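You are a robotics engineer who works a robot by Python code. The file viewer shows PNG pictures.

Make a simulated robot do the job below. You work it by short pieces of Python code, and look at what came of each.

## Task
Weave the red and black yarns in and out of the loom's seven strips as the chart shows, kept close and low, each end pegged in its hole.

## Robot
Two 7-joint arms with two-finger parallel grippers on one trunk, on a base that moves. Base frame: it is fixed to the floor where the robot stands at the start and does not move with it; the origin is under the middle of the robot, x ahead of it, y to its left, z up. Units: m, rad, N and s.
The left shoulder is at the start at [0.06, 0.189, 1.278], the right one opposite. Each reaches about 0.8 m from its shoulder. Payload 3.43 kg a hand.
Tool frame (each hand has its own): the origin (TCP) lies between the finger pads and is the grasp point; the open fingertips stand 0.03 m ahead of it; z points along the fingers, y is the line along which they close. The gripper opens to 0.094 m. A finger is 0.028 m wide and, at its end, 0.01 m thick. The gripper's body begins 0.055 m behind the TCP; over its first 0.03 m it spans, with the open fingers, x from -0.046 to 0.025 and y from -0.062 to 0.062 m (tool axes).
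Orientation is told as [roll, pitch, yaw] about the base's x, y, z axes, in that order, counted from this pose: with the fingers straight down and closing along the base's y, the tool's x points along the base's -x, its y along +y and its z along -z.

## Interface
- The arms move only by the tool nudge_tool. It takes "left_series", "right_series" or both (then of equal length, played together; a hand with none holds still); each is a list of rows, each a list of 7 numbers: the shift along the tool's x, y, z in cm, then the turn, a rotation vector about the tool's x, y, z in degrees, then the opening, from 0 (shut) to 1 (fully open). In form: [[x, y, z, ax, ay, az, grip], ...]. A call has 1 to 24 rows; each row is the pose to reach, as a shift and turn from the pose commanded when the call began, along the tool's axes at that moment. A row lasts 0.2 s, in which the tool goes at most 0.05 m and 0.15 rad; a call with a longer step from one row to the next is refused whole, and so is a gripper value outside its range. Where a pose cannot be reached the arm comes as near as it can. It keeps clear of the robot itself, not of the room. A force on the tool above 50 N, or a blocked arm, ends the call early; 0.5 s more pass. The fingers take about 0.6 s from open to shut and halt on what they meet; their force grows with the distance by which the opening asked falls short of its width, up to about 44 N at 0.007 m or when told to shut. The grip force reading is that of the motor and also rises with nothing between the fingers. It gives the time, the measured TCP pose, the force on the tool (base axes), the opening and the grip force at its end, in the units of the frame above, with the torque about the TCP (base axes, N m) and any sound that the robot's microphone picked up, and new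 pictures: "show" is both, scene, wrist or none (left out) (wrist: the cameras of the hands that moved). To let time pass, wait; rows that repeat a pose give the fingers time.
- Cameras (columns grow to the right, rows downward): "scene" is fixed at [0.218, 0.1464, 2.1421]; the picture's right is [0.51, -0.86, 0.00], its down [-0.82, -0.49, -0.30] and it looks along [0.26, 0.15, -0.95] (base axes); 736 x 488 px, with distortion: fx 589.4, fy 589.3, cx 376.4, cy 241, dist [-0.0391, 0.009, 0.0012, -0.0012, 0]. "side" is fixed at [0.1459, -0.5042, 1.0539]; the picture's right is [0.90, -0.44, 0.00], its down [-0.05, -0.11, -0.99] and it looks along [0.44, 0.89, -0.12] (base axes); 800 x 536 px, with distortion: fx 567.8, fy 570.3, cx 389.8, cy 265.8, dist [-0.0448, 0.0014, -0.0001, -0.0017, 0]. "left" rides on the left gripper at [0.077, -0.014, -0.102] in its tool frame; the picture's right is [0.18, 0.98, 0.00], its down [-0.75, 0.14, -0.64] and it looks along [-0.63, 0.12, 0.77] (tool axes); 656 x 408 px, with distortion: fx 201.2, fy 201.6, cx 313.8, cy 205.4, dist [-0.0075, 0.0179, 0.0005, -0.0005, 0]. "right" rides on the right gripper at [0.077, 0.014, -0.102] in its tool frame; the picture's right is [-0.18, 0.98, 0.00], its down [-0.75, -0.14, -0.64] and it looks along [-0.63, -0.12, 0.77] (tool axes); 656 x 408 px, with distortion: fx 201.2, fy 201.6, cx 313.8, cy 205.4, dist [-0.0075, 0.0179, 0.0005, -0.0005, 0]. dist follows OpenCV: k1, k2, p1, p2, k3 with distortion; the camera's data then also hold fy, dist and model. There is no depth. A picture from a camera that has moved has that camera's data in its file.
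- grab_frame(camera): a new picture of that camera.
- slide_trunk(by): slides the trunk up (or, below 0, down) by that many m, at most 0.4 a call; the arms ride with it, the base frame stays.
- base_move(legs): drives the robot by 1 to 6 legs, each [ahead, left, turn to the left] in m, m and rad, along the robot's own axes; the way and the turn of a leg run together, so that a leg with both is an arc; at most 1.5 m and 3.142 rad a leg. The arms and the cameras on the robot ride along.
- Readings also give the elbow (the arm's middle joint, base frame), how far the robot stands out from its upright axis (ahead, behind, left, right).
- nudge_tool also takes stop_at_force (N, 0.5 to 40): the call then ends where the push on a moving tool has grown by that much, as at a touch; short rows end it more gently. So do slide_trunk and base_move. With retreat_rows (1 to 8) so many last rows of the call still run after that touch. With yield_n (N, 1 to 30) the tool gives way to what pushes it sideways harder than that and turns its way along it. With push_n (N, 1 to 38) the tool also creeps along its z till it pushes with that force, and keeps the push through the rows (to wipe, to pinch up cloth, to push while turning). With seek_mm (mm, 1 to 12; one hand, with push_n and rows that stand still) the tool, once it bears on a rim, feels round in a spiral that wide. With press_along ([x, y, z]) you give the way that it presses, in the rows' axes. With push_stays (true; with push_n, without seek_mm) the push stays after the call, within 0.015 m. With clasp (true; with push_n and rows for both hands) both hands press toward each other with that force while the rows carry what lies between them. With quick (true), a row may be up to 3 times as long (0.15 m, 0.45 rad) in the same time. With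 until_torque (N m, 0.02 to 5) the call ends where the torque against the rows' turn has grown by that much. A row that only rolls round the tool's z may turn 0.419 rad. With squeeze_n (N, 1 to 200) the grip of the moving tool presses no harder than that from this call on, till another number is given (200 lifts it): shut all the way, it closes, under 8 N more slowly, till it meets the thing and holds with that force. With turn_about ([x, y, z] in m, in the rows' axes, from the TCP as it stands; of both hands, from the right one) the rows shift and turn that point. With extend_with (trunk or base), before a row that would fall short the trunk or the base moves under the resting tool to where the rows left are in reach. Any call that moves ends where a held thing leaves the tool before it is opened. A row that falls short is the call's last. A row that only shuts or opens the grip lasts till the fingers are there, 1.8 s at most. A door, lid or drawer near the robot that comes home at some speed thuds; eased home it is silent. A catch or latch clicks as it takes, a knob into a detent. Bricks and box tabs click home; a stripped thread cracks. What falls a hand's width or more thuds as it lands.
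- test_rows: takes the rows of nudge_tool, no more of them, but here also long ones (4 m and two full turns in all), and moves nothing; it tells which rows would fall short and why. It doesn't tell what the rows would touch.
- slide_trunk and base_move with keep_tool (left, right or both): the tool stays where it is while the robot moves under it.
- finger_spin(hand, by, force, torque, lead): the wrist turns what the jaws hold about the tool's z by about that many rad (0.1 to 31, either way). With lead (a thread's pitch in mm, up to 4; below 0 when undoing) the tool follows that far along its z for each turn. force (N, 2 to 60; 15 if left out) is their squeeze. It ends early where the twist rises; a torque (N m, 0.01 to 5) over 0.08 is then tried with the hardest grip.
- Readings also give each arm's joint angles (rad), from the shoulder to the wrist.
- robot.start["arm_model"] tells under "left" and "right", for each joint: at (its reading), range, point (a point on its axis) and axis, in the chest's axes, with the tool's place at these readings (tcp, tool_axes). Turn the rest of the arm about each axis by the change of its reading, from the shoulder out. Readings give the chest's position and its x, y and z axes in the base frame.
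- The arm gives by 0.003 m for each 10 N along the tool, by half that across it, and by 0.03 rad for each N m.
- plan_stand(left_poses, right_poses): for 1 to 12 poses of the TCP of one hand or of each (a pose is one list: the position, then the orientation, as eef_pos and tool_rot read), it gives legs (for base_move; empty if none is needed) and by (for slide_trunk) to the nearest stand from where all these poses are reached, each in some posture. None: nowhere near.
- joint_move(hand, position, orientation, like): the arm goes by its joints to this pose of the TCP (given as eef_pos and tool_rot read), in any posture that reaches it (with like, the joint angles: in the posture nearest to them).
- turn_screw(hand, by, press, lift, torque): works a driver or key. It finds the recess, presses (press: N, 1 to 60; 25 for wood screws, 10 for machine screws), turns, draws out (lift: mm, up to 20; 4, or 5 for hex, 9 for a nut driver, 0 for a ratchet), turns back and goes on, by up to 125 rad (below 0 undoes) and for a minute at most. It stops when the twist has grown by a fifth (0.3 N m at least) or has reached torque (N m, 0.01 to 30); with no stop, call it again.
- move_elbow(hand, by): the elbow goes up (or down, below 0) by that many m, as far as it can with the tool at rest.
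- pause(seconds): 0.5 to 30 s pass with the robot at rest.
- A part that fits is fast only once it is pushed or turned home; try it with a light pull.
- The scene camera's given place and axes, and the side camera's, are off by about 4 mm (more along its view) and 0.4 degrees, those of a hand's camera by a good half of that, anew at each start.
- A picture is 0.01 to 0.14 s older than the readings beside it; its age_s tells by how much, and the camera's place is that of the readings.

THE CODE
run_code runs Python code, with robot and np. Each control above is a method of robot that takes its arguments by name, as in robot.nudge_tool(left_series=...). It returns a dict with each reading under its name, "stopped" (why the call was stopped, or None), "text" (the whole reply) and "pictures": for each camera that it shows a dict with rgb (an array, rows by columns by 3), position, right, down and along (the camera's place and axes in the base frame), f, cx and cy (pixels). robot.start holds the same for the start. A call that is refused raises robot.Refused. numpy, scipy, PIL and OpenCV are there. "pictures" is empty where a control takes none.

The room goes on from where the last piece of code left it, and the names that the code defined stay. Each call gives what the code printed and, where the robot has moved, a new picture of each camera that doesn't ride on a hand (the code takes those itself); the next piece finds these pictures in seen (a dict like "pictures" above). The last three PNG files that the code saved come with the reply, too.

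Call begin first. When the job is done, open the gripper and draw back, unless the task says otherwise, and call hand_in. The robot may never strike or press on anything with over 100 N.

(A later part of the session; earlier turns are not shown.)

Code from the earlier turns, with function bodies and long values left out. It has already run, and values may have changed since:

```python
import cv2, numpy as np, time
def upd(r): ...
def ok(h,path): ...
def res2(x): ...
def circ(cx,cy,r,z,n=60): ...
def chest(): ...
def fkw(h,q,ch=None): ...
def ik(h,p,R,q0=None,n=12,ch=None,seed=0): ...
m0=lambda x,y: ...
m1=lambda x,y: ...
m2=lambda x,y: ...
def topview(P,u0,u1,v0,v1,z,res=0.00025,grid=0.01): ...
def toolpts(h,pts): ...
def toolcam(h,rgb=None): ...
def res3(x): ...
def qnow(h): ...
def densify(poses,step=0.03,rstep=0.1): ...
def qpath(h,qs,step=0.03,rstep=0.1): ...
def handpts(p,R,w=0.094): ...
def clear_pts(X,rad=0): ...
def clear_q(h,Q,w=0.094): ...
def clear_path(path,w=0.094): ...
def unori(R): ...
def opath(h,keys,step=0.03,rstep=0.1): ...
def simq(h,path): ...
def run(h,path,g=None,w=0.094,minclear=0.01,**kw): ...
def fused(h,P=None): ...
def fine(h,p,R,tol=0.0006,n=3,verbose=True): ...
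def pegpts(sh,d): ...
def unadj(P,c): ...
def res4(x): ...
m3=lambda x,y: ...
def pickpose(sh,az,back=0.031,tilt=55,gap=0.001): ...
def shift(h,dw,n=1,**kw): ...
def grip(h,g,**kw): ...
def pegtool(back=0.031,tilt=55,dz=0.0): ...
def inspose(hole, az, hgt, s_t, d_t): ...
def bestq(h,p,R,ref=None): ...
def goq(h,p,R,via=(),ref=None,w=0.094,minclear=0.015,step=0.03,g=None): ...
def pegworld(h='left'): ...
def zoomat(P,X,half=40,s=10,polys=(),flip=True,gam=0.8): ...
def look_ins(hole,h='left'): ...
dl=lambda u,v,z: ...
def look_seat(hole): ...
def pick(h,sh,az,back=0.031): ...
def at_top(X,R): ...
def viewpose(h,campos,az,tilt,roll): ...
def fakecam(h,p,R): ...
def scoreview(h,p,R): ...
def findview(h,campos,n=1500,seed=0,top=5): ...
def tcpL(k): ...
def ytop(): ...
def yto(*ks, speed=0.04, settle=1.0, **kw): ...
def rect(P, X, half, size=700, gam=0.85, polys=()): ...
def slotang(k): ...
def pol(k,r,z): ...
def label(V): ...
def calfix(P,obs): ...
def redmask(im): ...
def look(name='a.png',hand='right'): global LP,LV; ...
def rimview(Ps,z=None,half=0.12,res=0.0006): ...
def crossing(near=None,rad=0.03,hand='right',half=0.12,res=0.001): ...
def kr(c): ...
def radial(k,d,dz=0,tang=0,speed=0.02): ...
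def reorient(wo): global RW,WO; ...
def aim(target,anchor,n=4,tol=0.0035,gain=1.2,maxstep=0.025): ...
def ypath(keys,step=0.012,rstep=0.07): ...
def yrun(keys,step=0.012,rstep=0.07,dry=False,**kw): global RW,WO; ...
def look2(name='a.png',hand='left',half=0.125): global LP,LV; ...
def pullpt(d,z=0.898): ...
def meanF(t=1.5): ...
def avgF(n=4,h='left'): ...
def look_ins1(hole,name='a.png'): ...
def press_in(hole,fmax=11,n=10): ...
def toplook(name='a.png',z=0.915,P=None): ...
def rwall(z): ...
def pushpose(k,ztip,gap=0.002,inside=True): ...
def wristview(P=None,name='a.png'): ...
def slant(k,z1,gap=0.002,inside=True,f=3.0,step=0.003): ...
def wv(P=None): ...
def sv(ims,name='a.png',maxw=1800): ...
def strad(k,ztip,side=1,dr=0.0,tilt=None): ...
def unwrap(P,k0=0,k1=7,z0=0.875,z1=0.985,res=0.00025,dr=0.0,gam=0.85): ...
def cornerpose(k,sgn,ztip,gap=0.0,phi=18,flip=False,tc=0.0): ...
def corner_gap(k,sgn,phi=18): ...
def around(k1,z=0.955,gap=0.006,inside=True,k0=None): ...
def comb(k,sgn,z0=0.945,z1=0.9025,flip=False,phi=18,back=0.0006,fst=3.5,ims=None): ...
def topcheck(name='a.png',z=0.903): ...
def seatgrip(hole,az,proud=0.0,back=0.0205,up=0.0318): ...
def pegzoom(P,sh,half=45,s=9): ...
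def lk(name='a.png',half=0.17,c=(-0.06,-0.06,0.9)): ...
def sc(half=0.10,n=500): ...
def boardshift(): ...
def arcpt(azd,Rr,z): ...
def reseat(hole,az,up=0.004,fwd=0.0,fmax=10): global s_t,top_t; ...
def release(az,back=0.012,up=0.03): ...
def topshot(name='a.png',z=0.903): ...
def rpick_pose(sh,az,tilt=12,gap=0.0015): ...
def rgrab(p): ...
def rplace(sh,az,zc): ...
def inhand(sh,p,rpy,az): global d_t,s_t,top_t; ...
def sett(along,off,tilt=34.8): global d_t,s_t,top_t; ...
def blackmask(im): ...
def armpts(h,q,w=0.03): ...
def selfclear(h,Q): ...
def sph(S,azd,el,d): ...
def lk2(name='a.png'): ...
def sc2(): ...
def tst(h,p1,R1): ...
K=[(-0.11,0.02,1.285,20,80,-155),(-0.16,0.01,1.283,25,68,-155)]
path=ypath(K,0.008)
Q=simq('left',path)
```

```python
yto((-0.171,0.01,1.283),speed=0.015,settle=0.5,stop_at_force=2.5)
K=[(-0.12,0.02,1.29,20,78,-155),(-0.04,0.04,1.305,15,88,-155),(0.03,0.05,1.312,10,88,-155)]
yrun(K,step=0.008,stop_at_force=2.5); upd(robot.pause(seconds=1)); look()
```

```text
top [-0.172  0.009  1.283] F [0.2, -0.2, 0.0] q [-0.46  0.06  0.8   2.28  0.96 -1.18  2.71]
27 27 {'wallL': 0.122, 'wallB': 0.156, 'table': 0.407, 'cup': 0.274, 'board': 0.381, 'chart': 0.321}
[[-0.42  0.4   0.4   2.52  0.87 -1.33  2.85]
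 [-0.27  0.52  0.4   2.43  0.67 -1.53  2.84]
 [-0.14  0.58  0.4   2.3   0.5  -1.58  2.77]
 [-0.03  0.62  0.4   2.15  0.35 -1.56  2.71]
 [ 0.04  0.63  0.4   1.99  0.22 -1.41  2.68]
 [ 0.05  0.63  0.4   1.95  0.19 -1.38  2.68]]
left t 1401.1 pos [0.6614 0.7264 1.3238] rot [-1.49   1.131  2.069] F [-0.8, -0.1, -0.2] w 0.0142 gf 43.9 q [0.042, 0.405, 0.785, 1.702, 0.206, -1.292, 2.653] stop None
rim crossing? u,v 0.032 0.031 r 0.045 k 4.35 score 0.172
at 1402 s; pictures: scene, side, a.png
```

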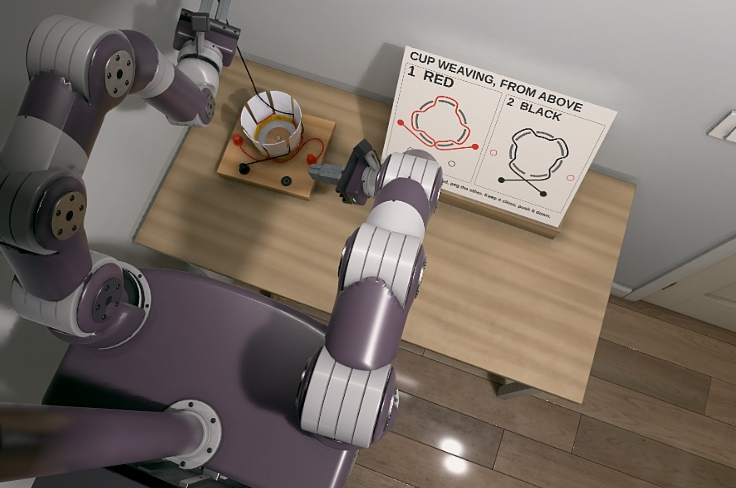

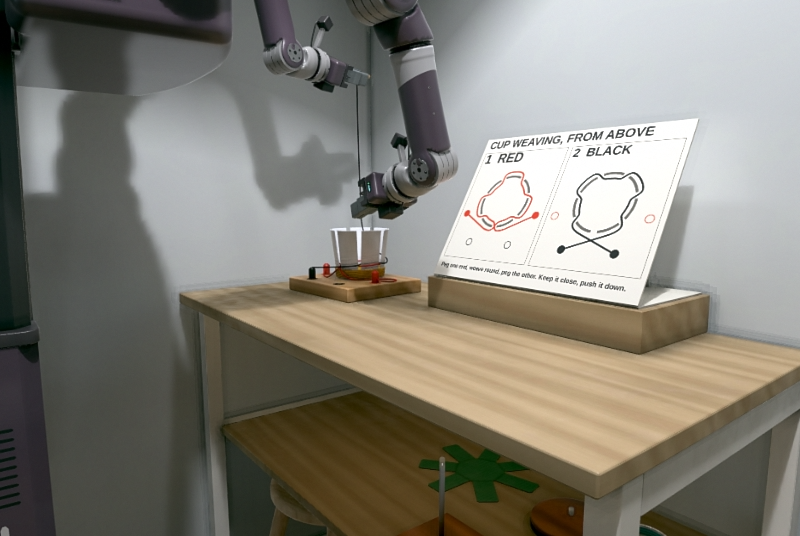

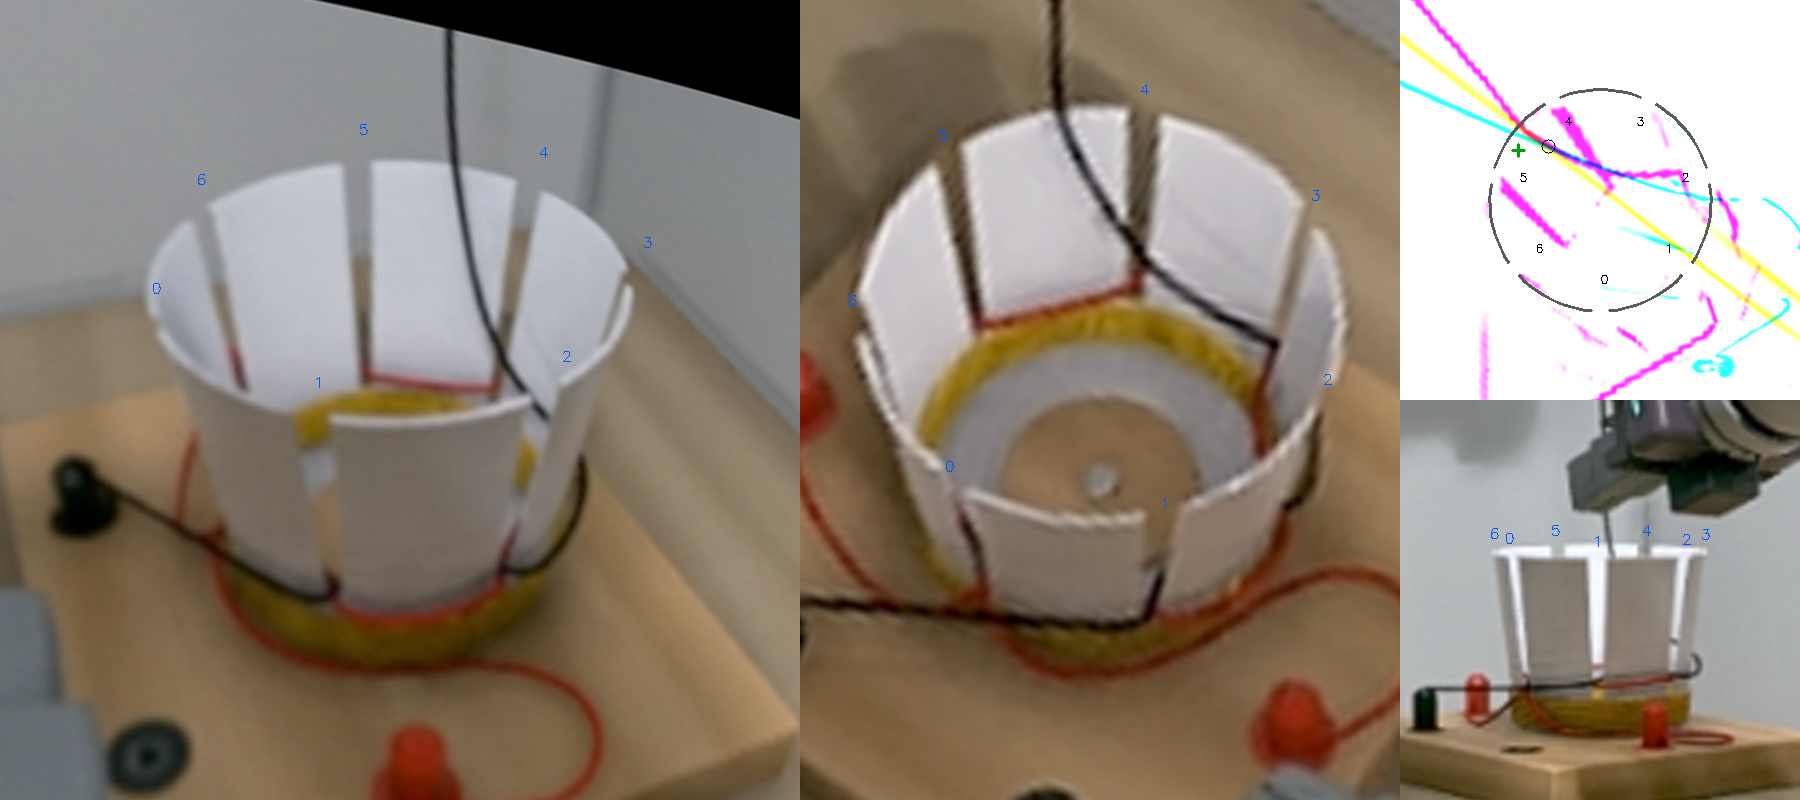

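```python
yto((0.058,0.026,1.318),speed=0.02,settle=1.5); look()
```

```text
top [0.059 0.026 1.319] F [-0.2, -0.1, -0.2] q [-0.01  0.46  0.73  1.61  0.26 -1.21  2.63]
rim crossing? u,v 0.047 0.023 r 0.053 k 4.0 score 0.375
at 1407 s; pictures: scene, side, a.png
```

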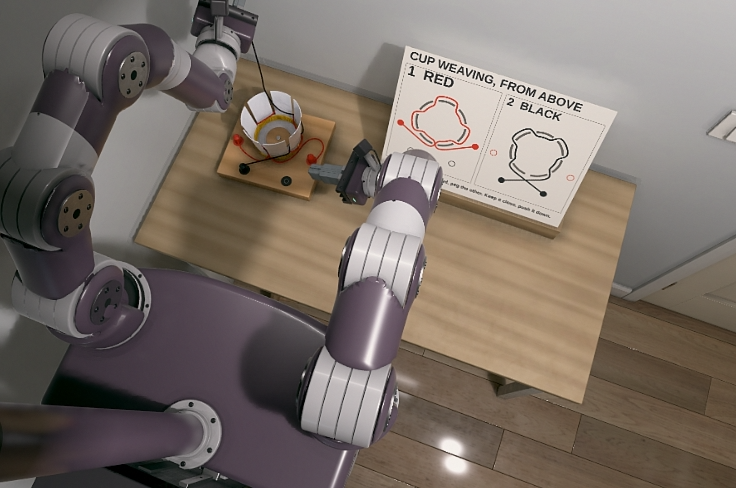

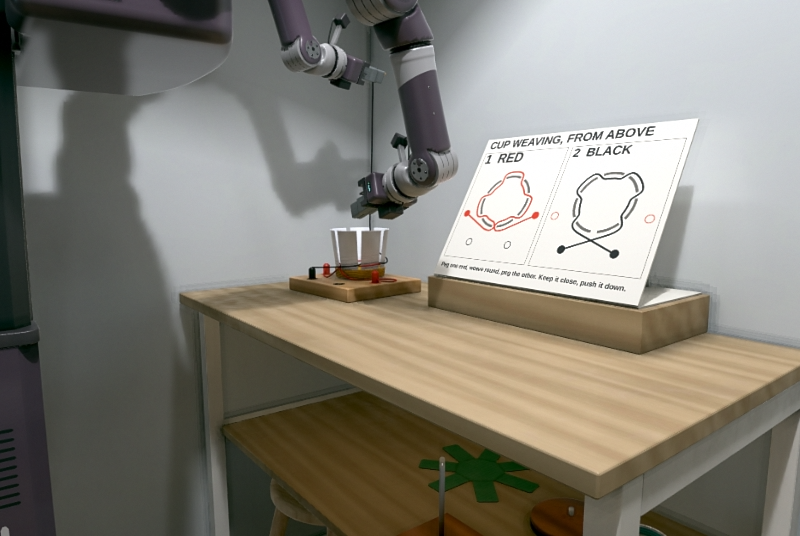

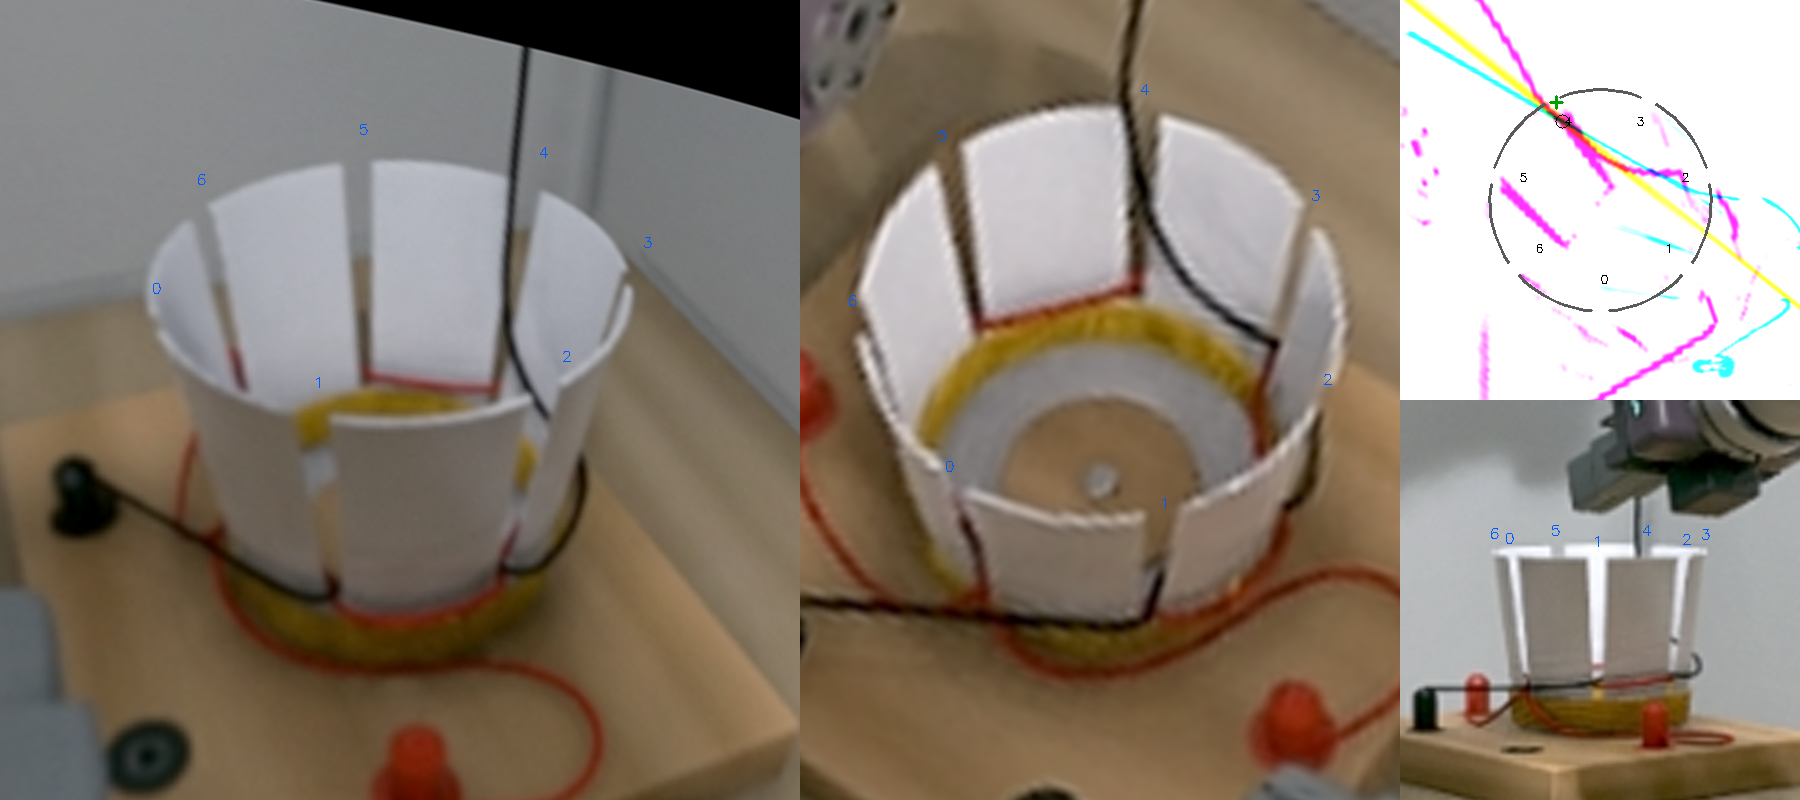

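```python
radial(4,0.03,dz=-0.002,tang=-0.004); look('b.png')
radial(4,0.03,dz=-0.012); look()
```

```text
top [0.087 0.034 1.316] F [-0.1, -0.6, 0.9] q [ 0.    0.53  0.69  1.51  0.26 -1.15  2.6 ]
rim crossing? u,v 0.06 0.027 r 0.066 k 3.97 score 0.247
top [0.114 0.049 1.305] F [-0.6, 1.0, -0.4] q [ 0.04  0.64  0.64  1.4   0.22 -1.09  2.61]
rim crossing? u,v 0.074 0.038 r 0.083 k 4.02 score 0.26
at 1413 s; pictures: scene, side, b.png, a.png
```

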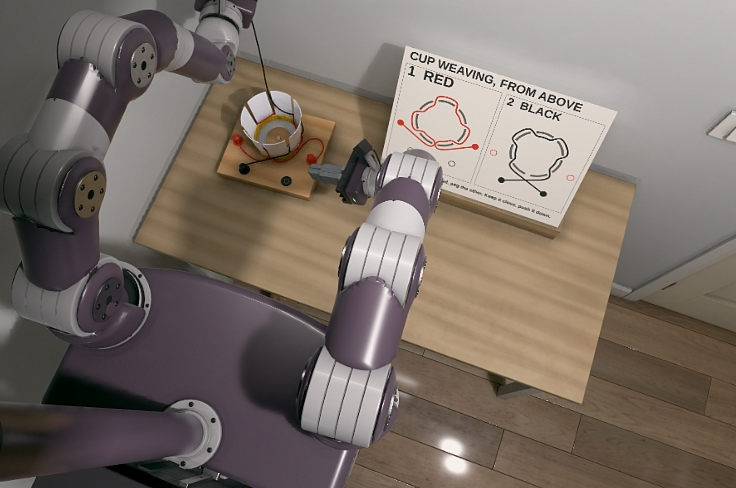

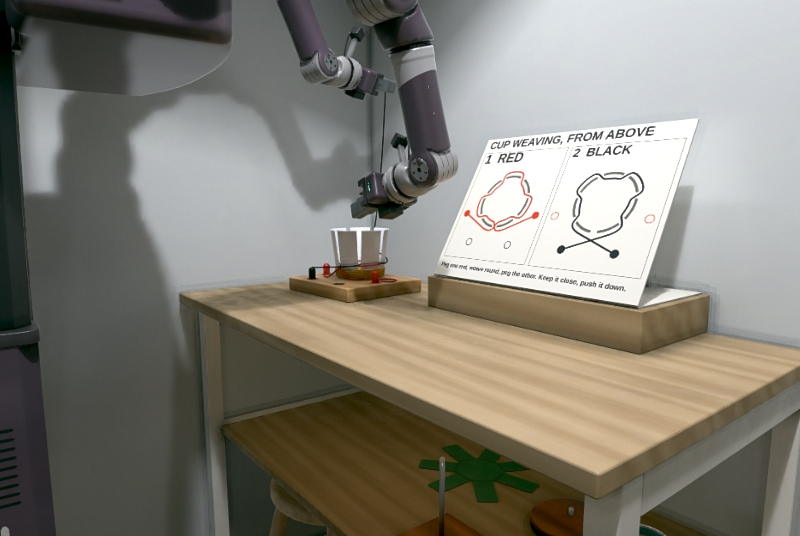

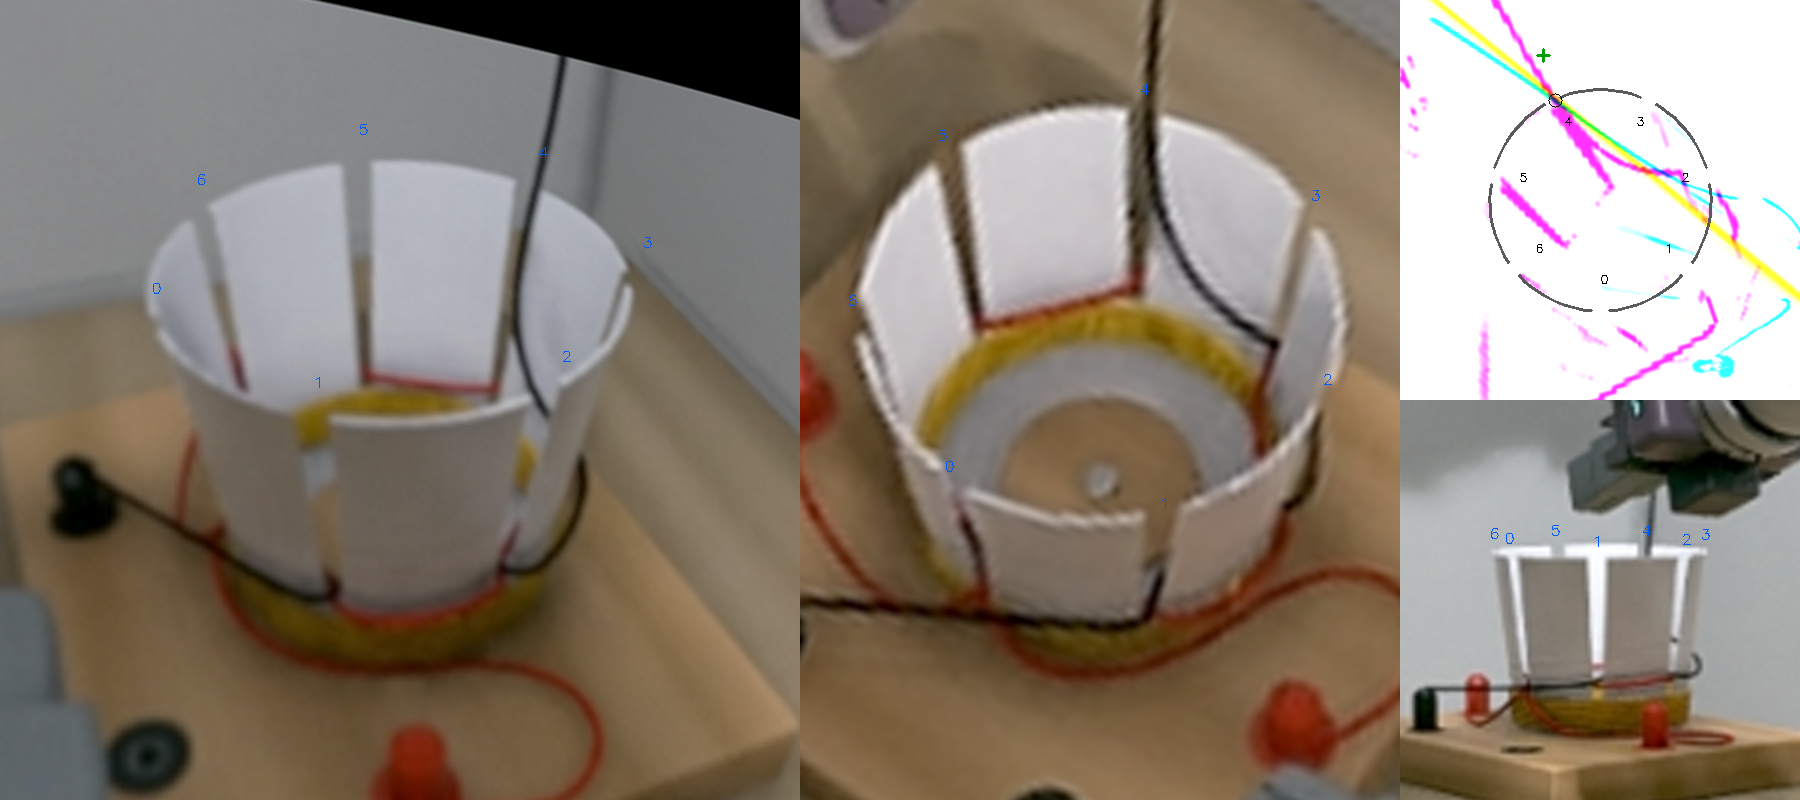

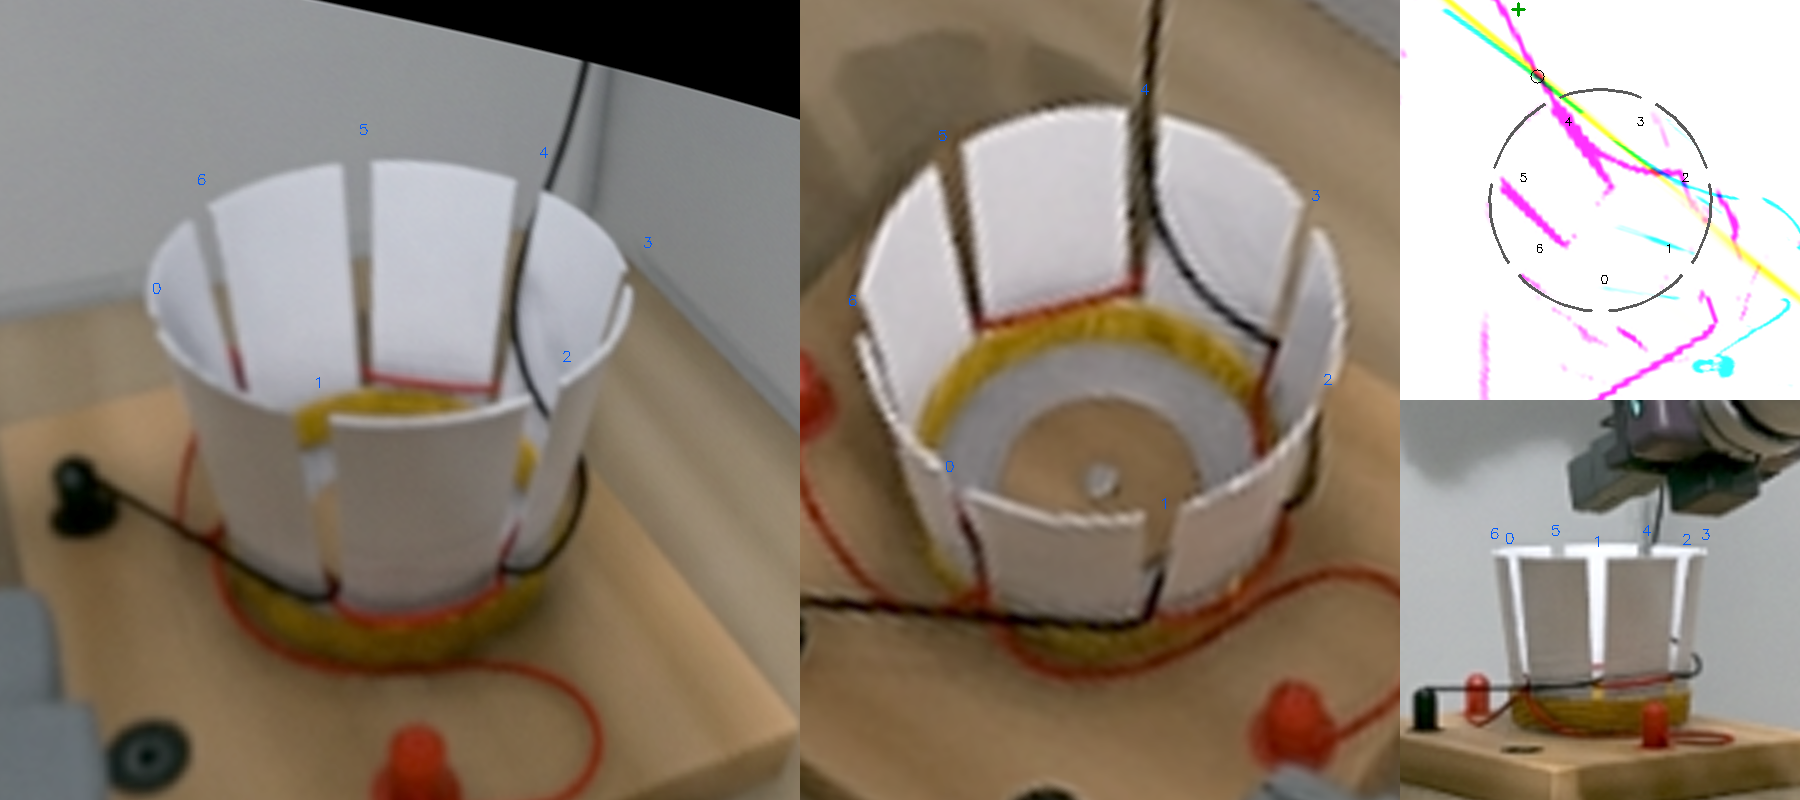

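```python
K=[(0.125,0.10,1.275,15,88,-155),(0.115,0.15,1.235,18,86,-155)]
yrun(K,step=0.008,stop_at_force=2.5); upd(robot.pause(seconds=1)); look()
```

```text
16 16 {'wallL': 0.028, 'wallB': 0.063, 'table': 0.342, 'cup': 0.207, 'board': 0.315, 'chart': 0.288}
[[ 0.06  0.77  0.4   1.56  0.21 -1.14  2.62]
 [ 0.12  0.86  0.4   1.47  0.22 -1.13  2.62]
 [ 0.19  0.93  0.4   1.43  0.19 -1.14  2.64]
 [ 0.22  0.96  0.4   1.41  0.17 -1.14  2.64]]
left t 1418.7 pos [0.7194 0.8432 1.2495] rot [-1.411  1.125  2.279] F [0.8, -0.3, 0.2] w 0.0142 gf 44.5 q [0.216, 0.846, 0.639, 1.244, 0.187, -1.098, 2.627] stop None
rim crossing? u,v 0.081 0.093 r 0.123 k 4.45 score 0.178
at 1420 s; pictures: scene, side, a.png
```

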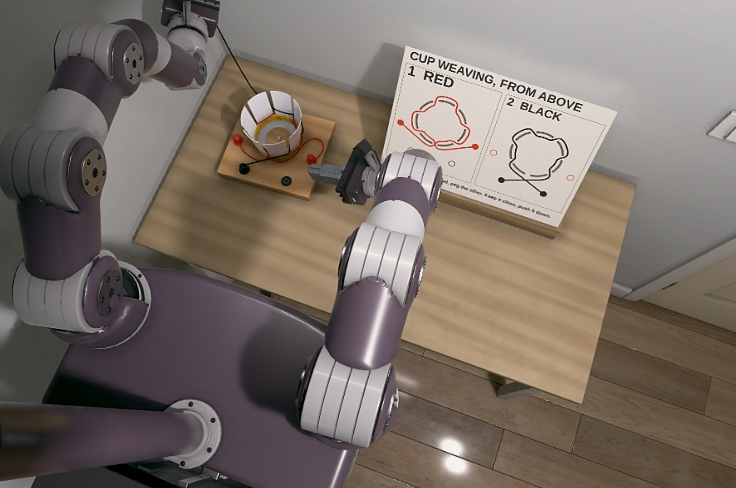

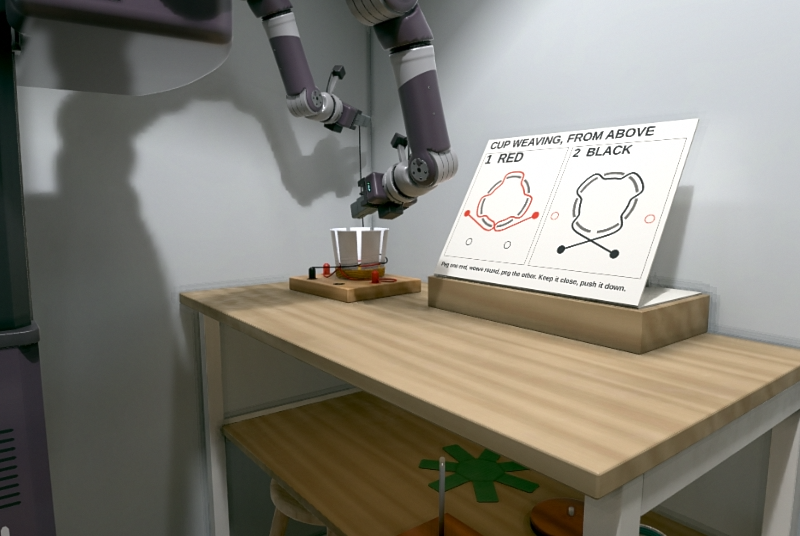

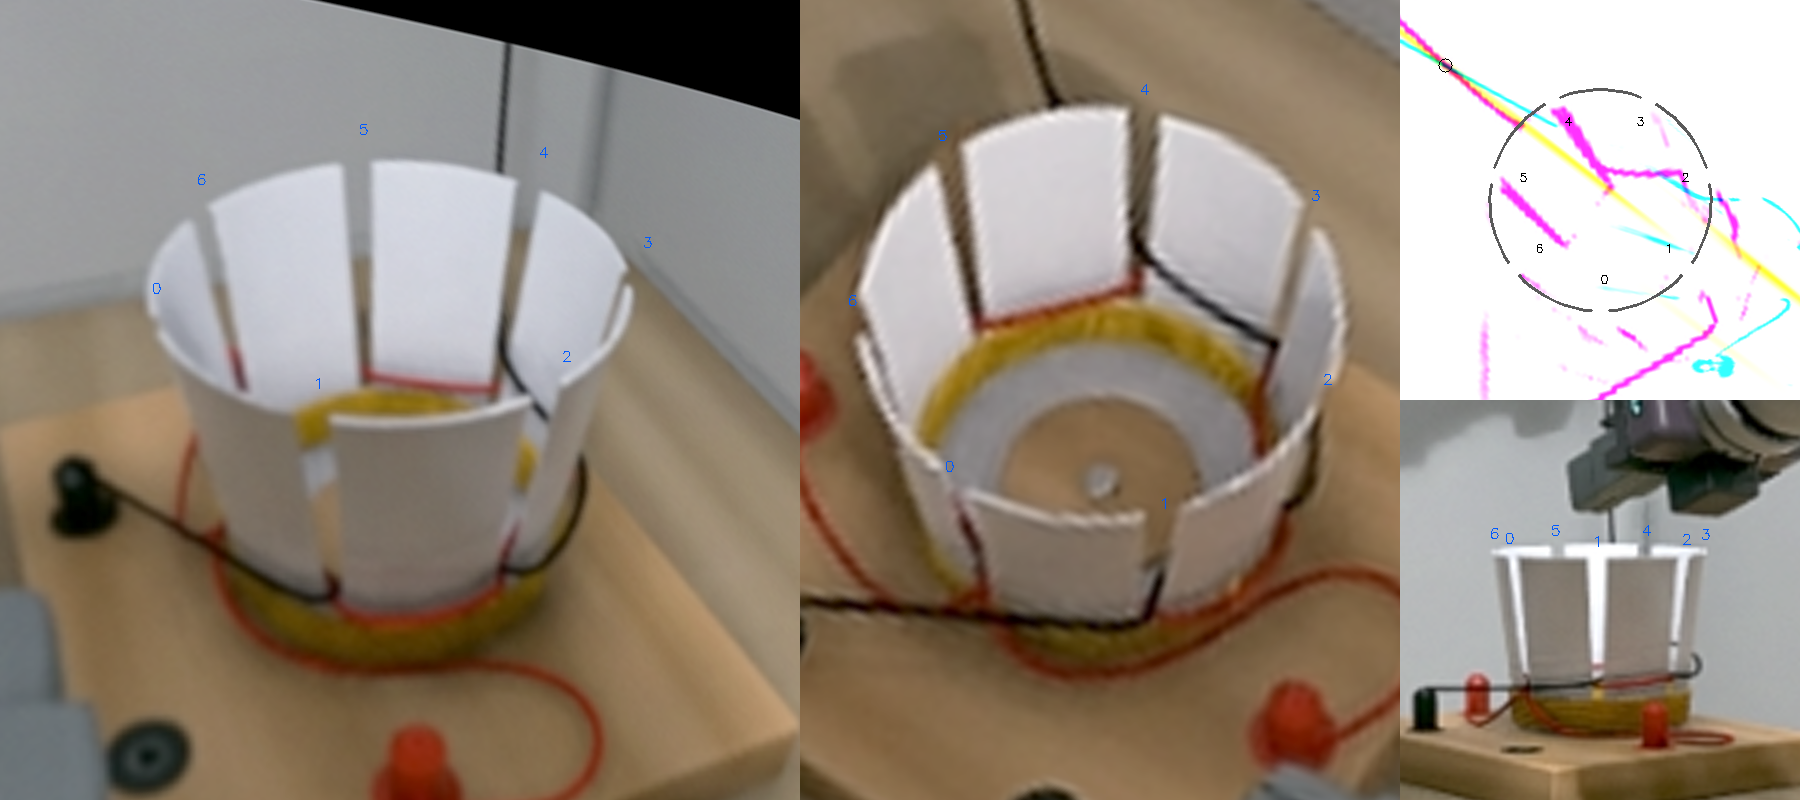

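```python
yto((0.10,0.15,1.205),speed=0.025,settle=1.0)
yto((0.05,0.15,1.215),(0.01,0.13,1.235),(-0.005,0.10,1.255),speed=0.025,settle=1.5,stop_at_force=2.5); look()
```

```text
top [0.101 0.15  1.205] F [-0.2, 0.6, -0.7] q [ 0.22  0.9   0.67  1.22  0.17 -1.16  2.65]
top [-0.002  0.1    1.254] F [-1.4, 0.0, 0.0] q [ 0.12  0.54  0.85  1.68  0.26 -1.42  2.69]
rim crossing? u,v 0.026 0.062 r 0.068 k 4.8 score 0.214
at 1433 s; pictures: scene, side, a.png
```

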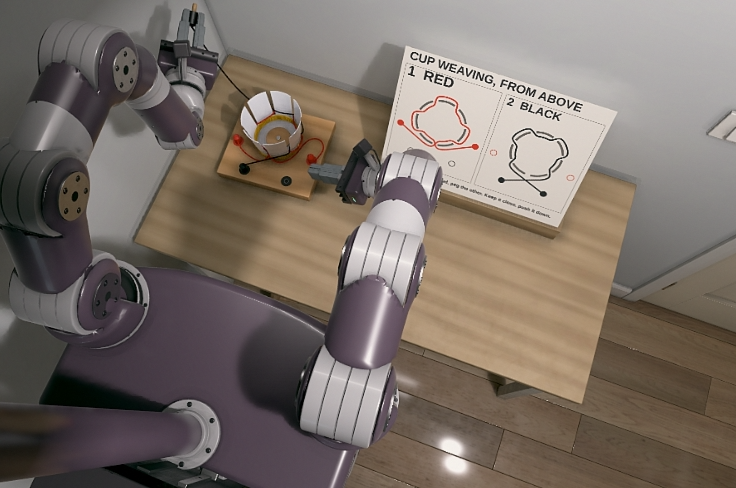

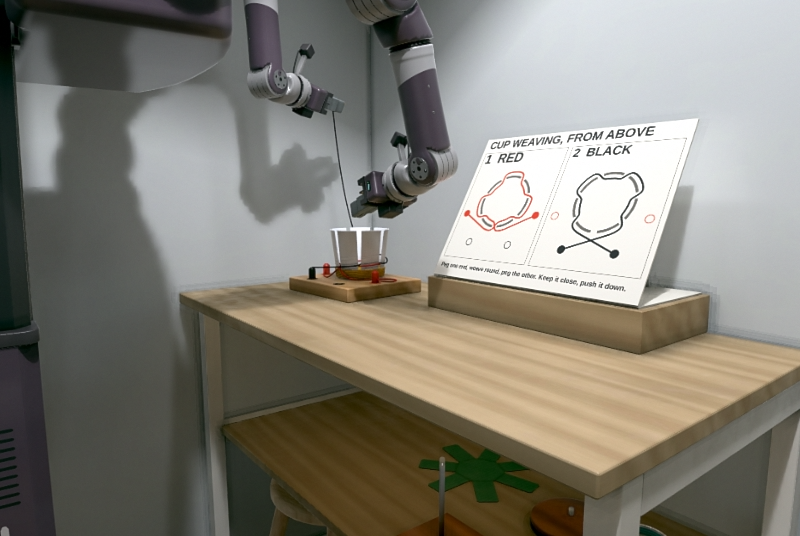

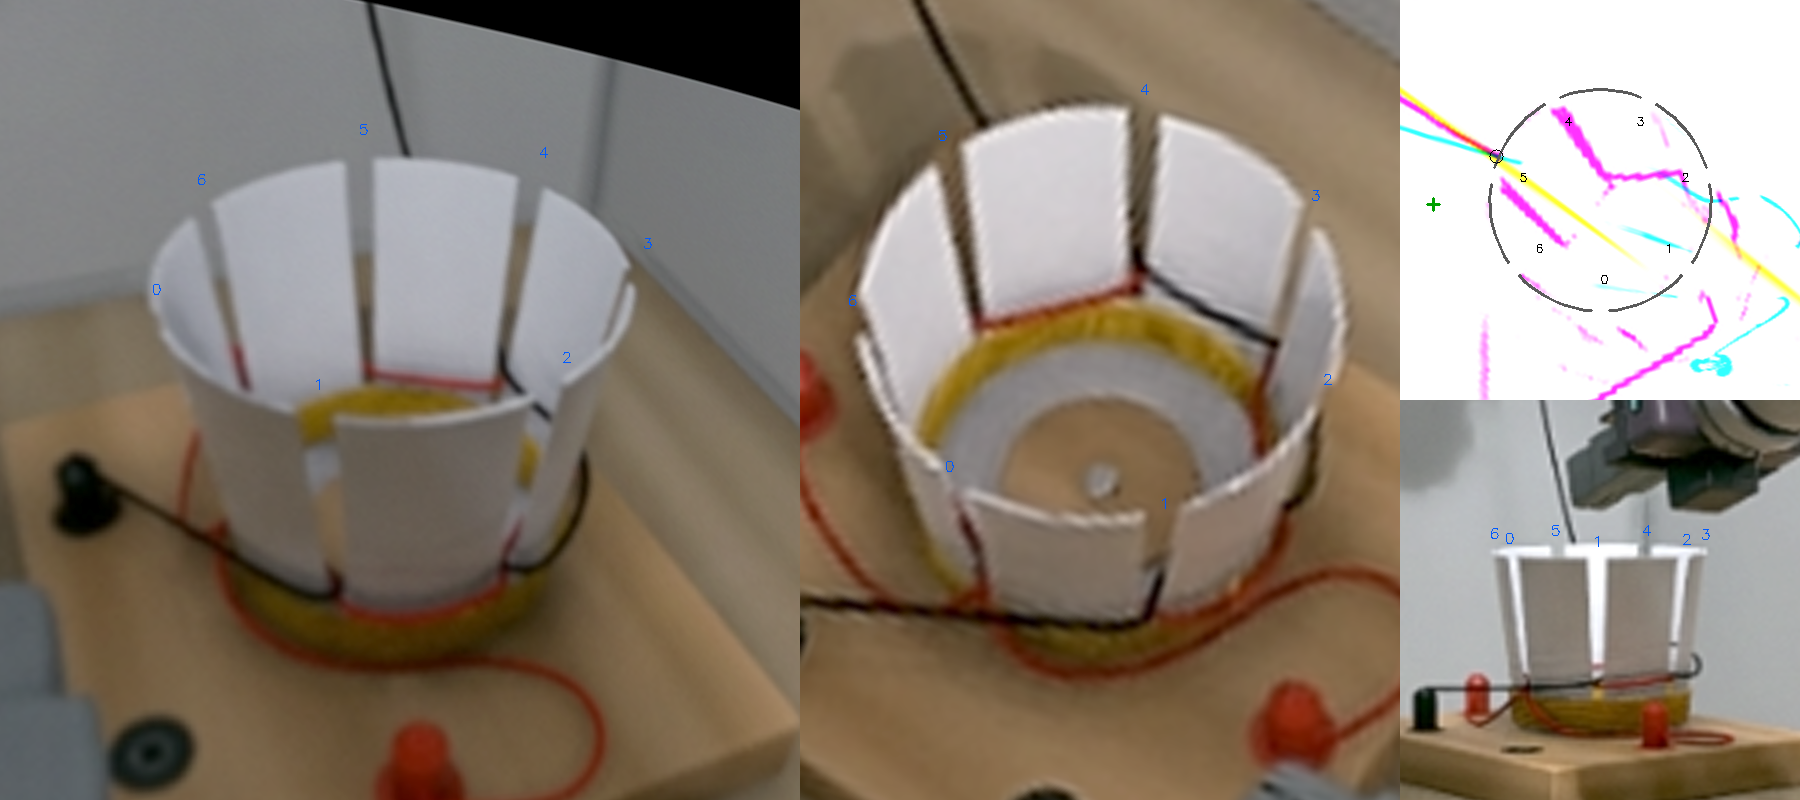

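```python
c=aim(pol(5,0.073,0),pol(4,0.056,0),n=4); look()
```

```text
cross [0.027 0.065] (4.81, 0.07) score 0.1469 err [-0.011  0.006]
top [-0.015  0.109  1.247] F [0.6, 0.1, -0.7] q [ 0.14  0.54  0.88  1.69  0.24 -1.47  2.69]
  cross [0.019 0.07 ] (4.95, 0.073) score 0.1501 err [-0.003  0.001]
rim crossing? u,v 0.019 0.07 r 0.072 k 4.95 score 0.162
at 1436 s; pictures: scene, side, a.png
```

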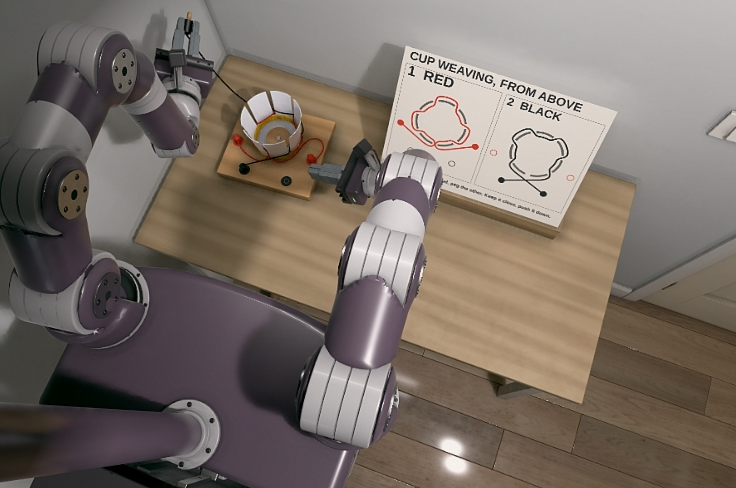

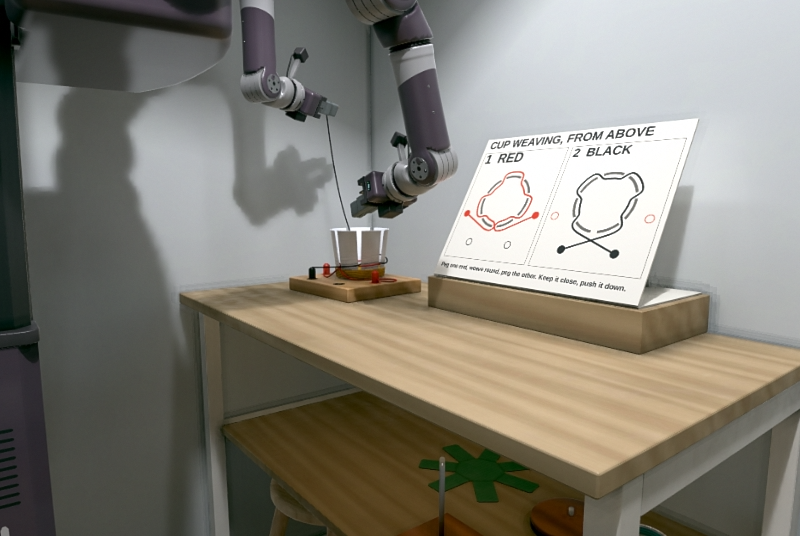

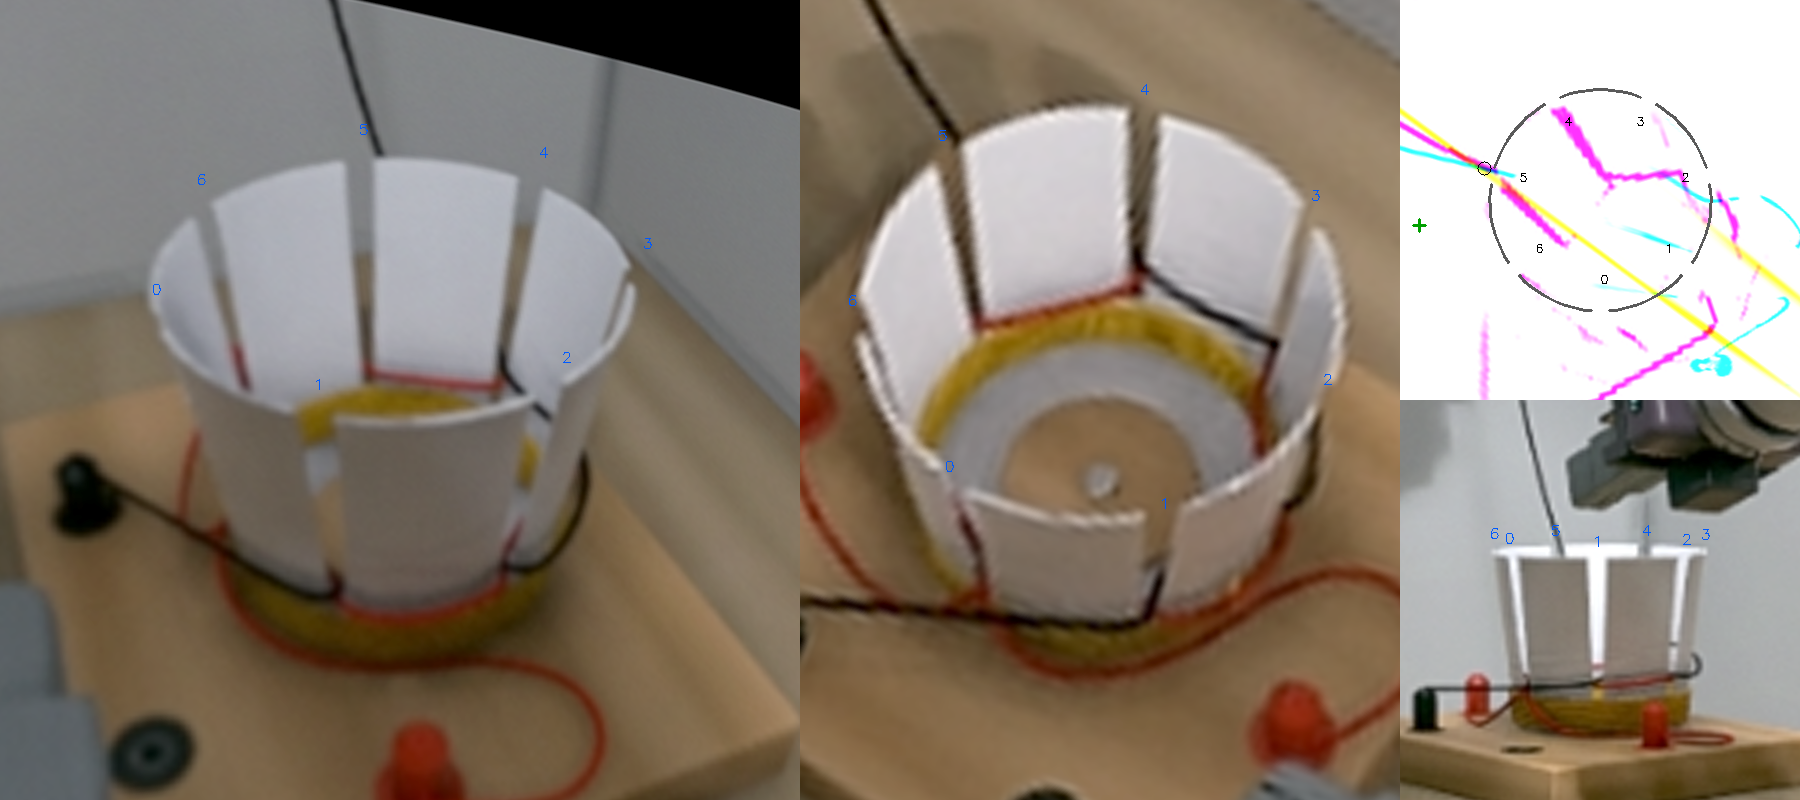

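```python
radial(5,0.0,dz=-0.007,tang=0.013); look('b.png')
radial(5,-0.035,dz=0.0,tang=0.004); look()
```

```text
top [-0.028  0.11   1.24 ] F [-0.6, -0.2, -0.3] q [ 0.16  0.55  0.91  1.7   0.22 -1.52  2.71]
rim crossing? u,v 0.013 0.076 r 0.077 k 5.07 score 0.135
top [-0.04   0.079  1.239] F [0.5, -0.1, 0.1] q [ 0.03  0.52  0.93  1.74  0.35 -1.54  2.72]
rim crossing? u,v 0.007 0.068 r 0.069 k 5.14 score 0.127
at 1442 s; pictures: scene, side, b.png, a.png
```

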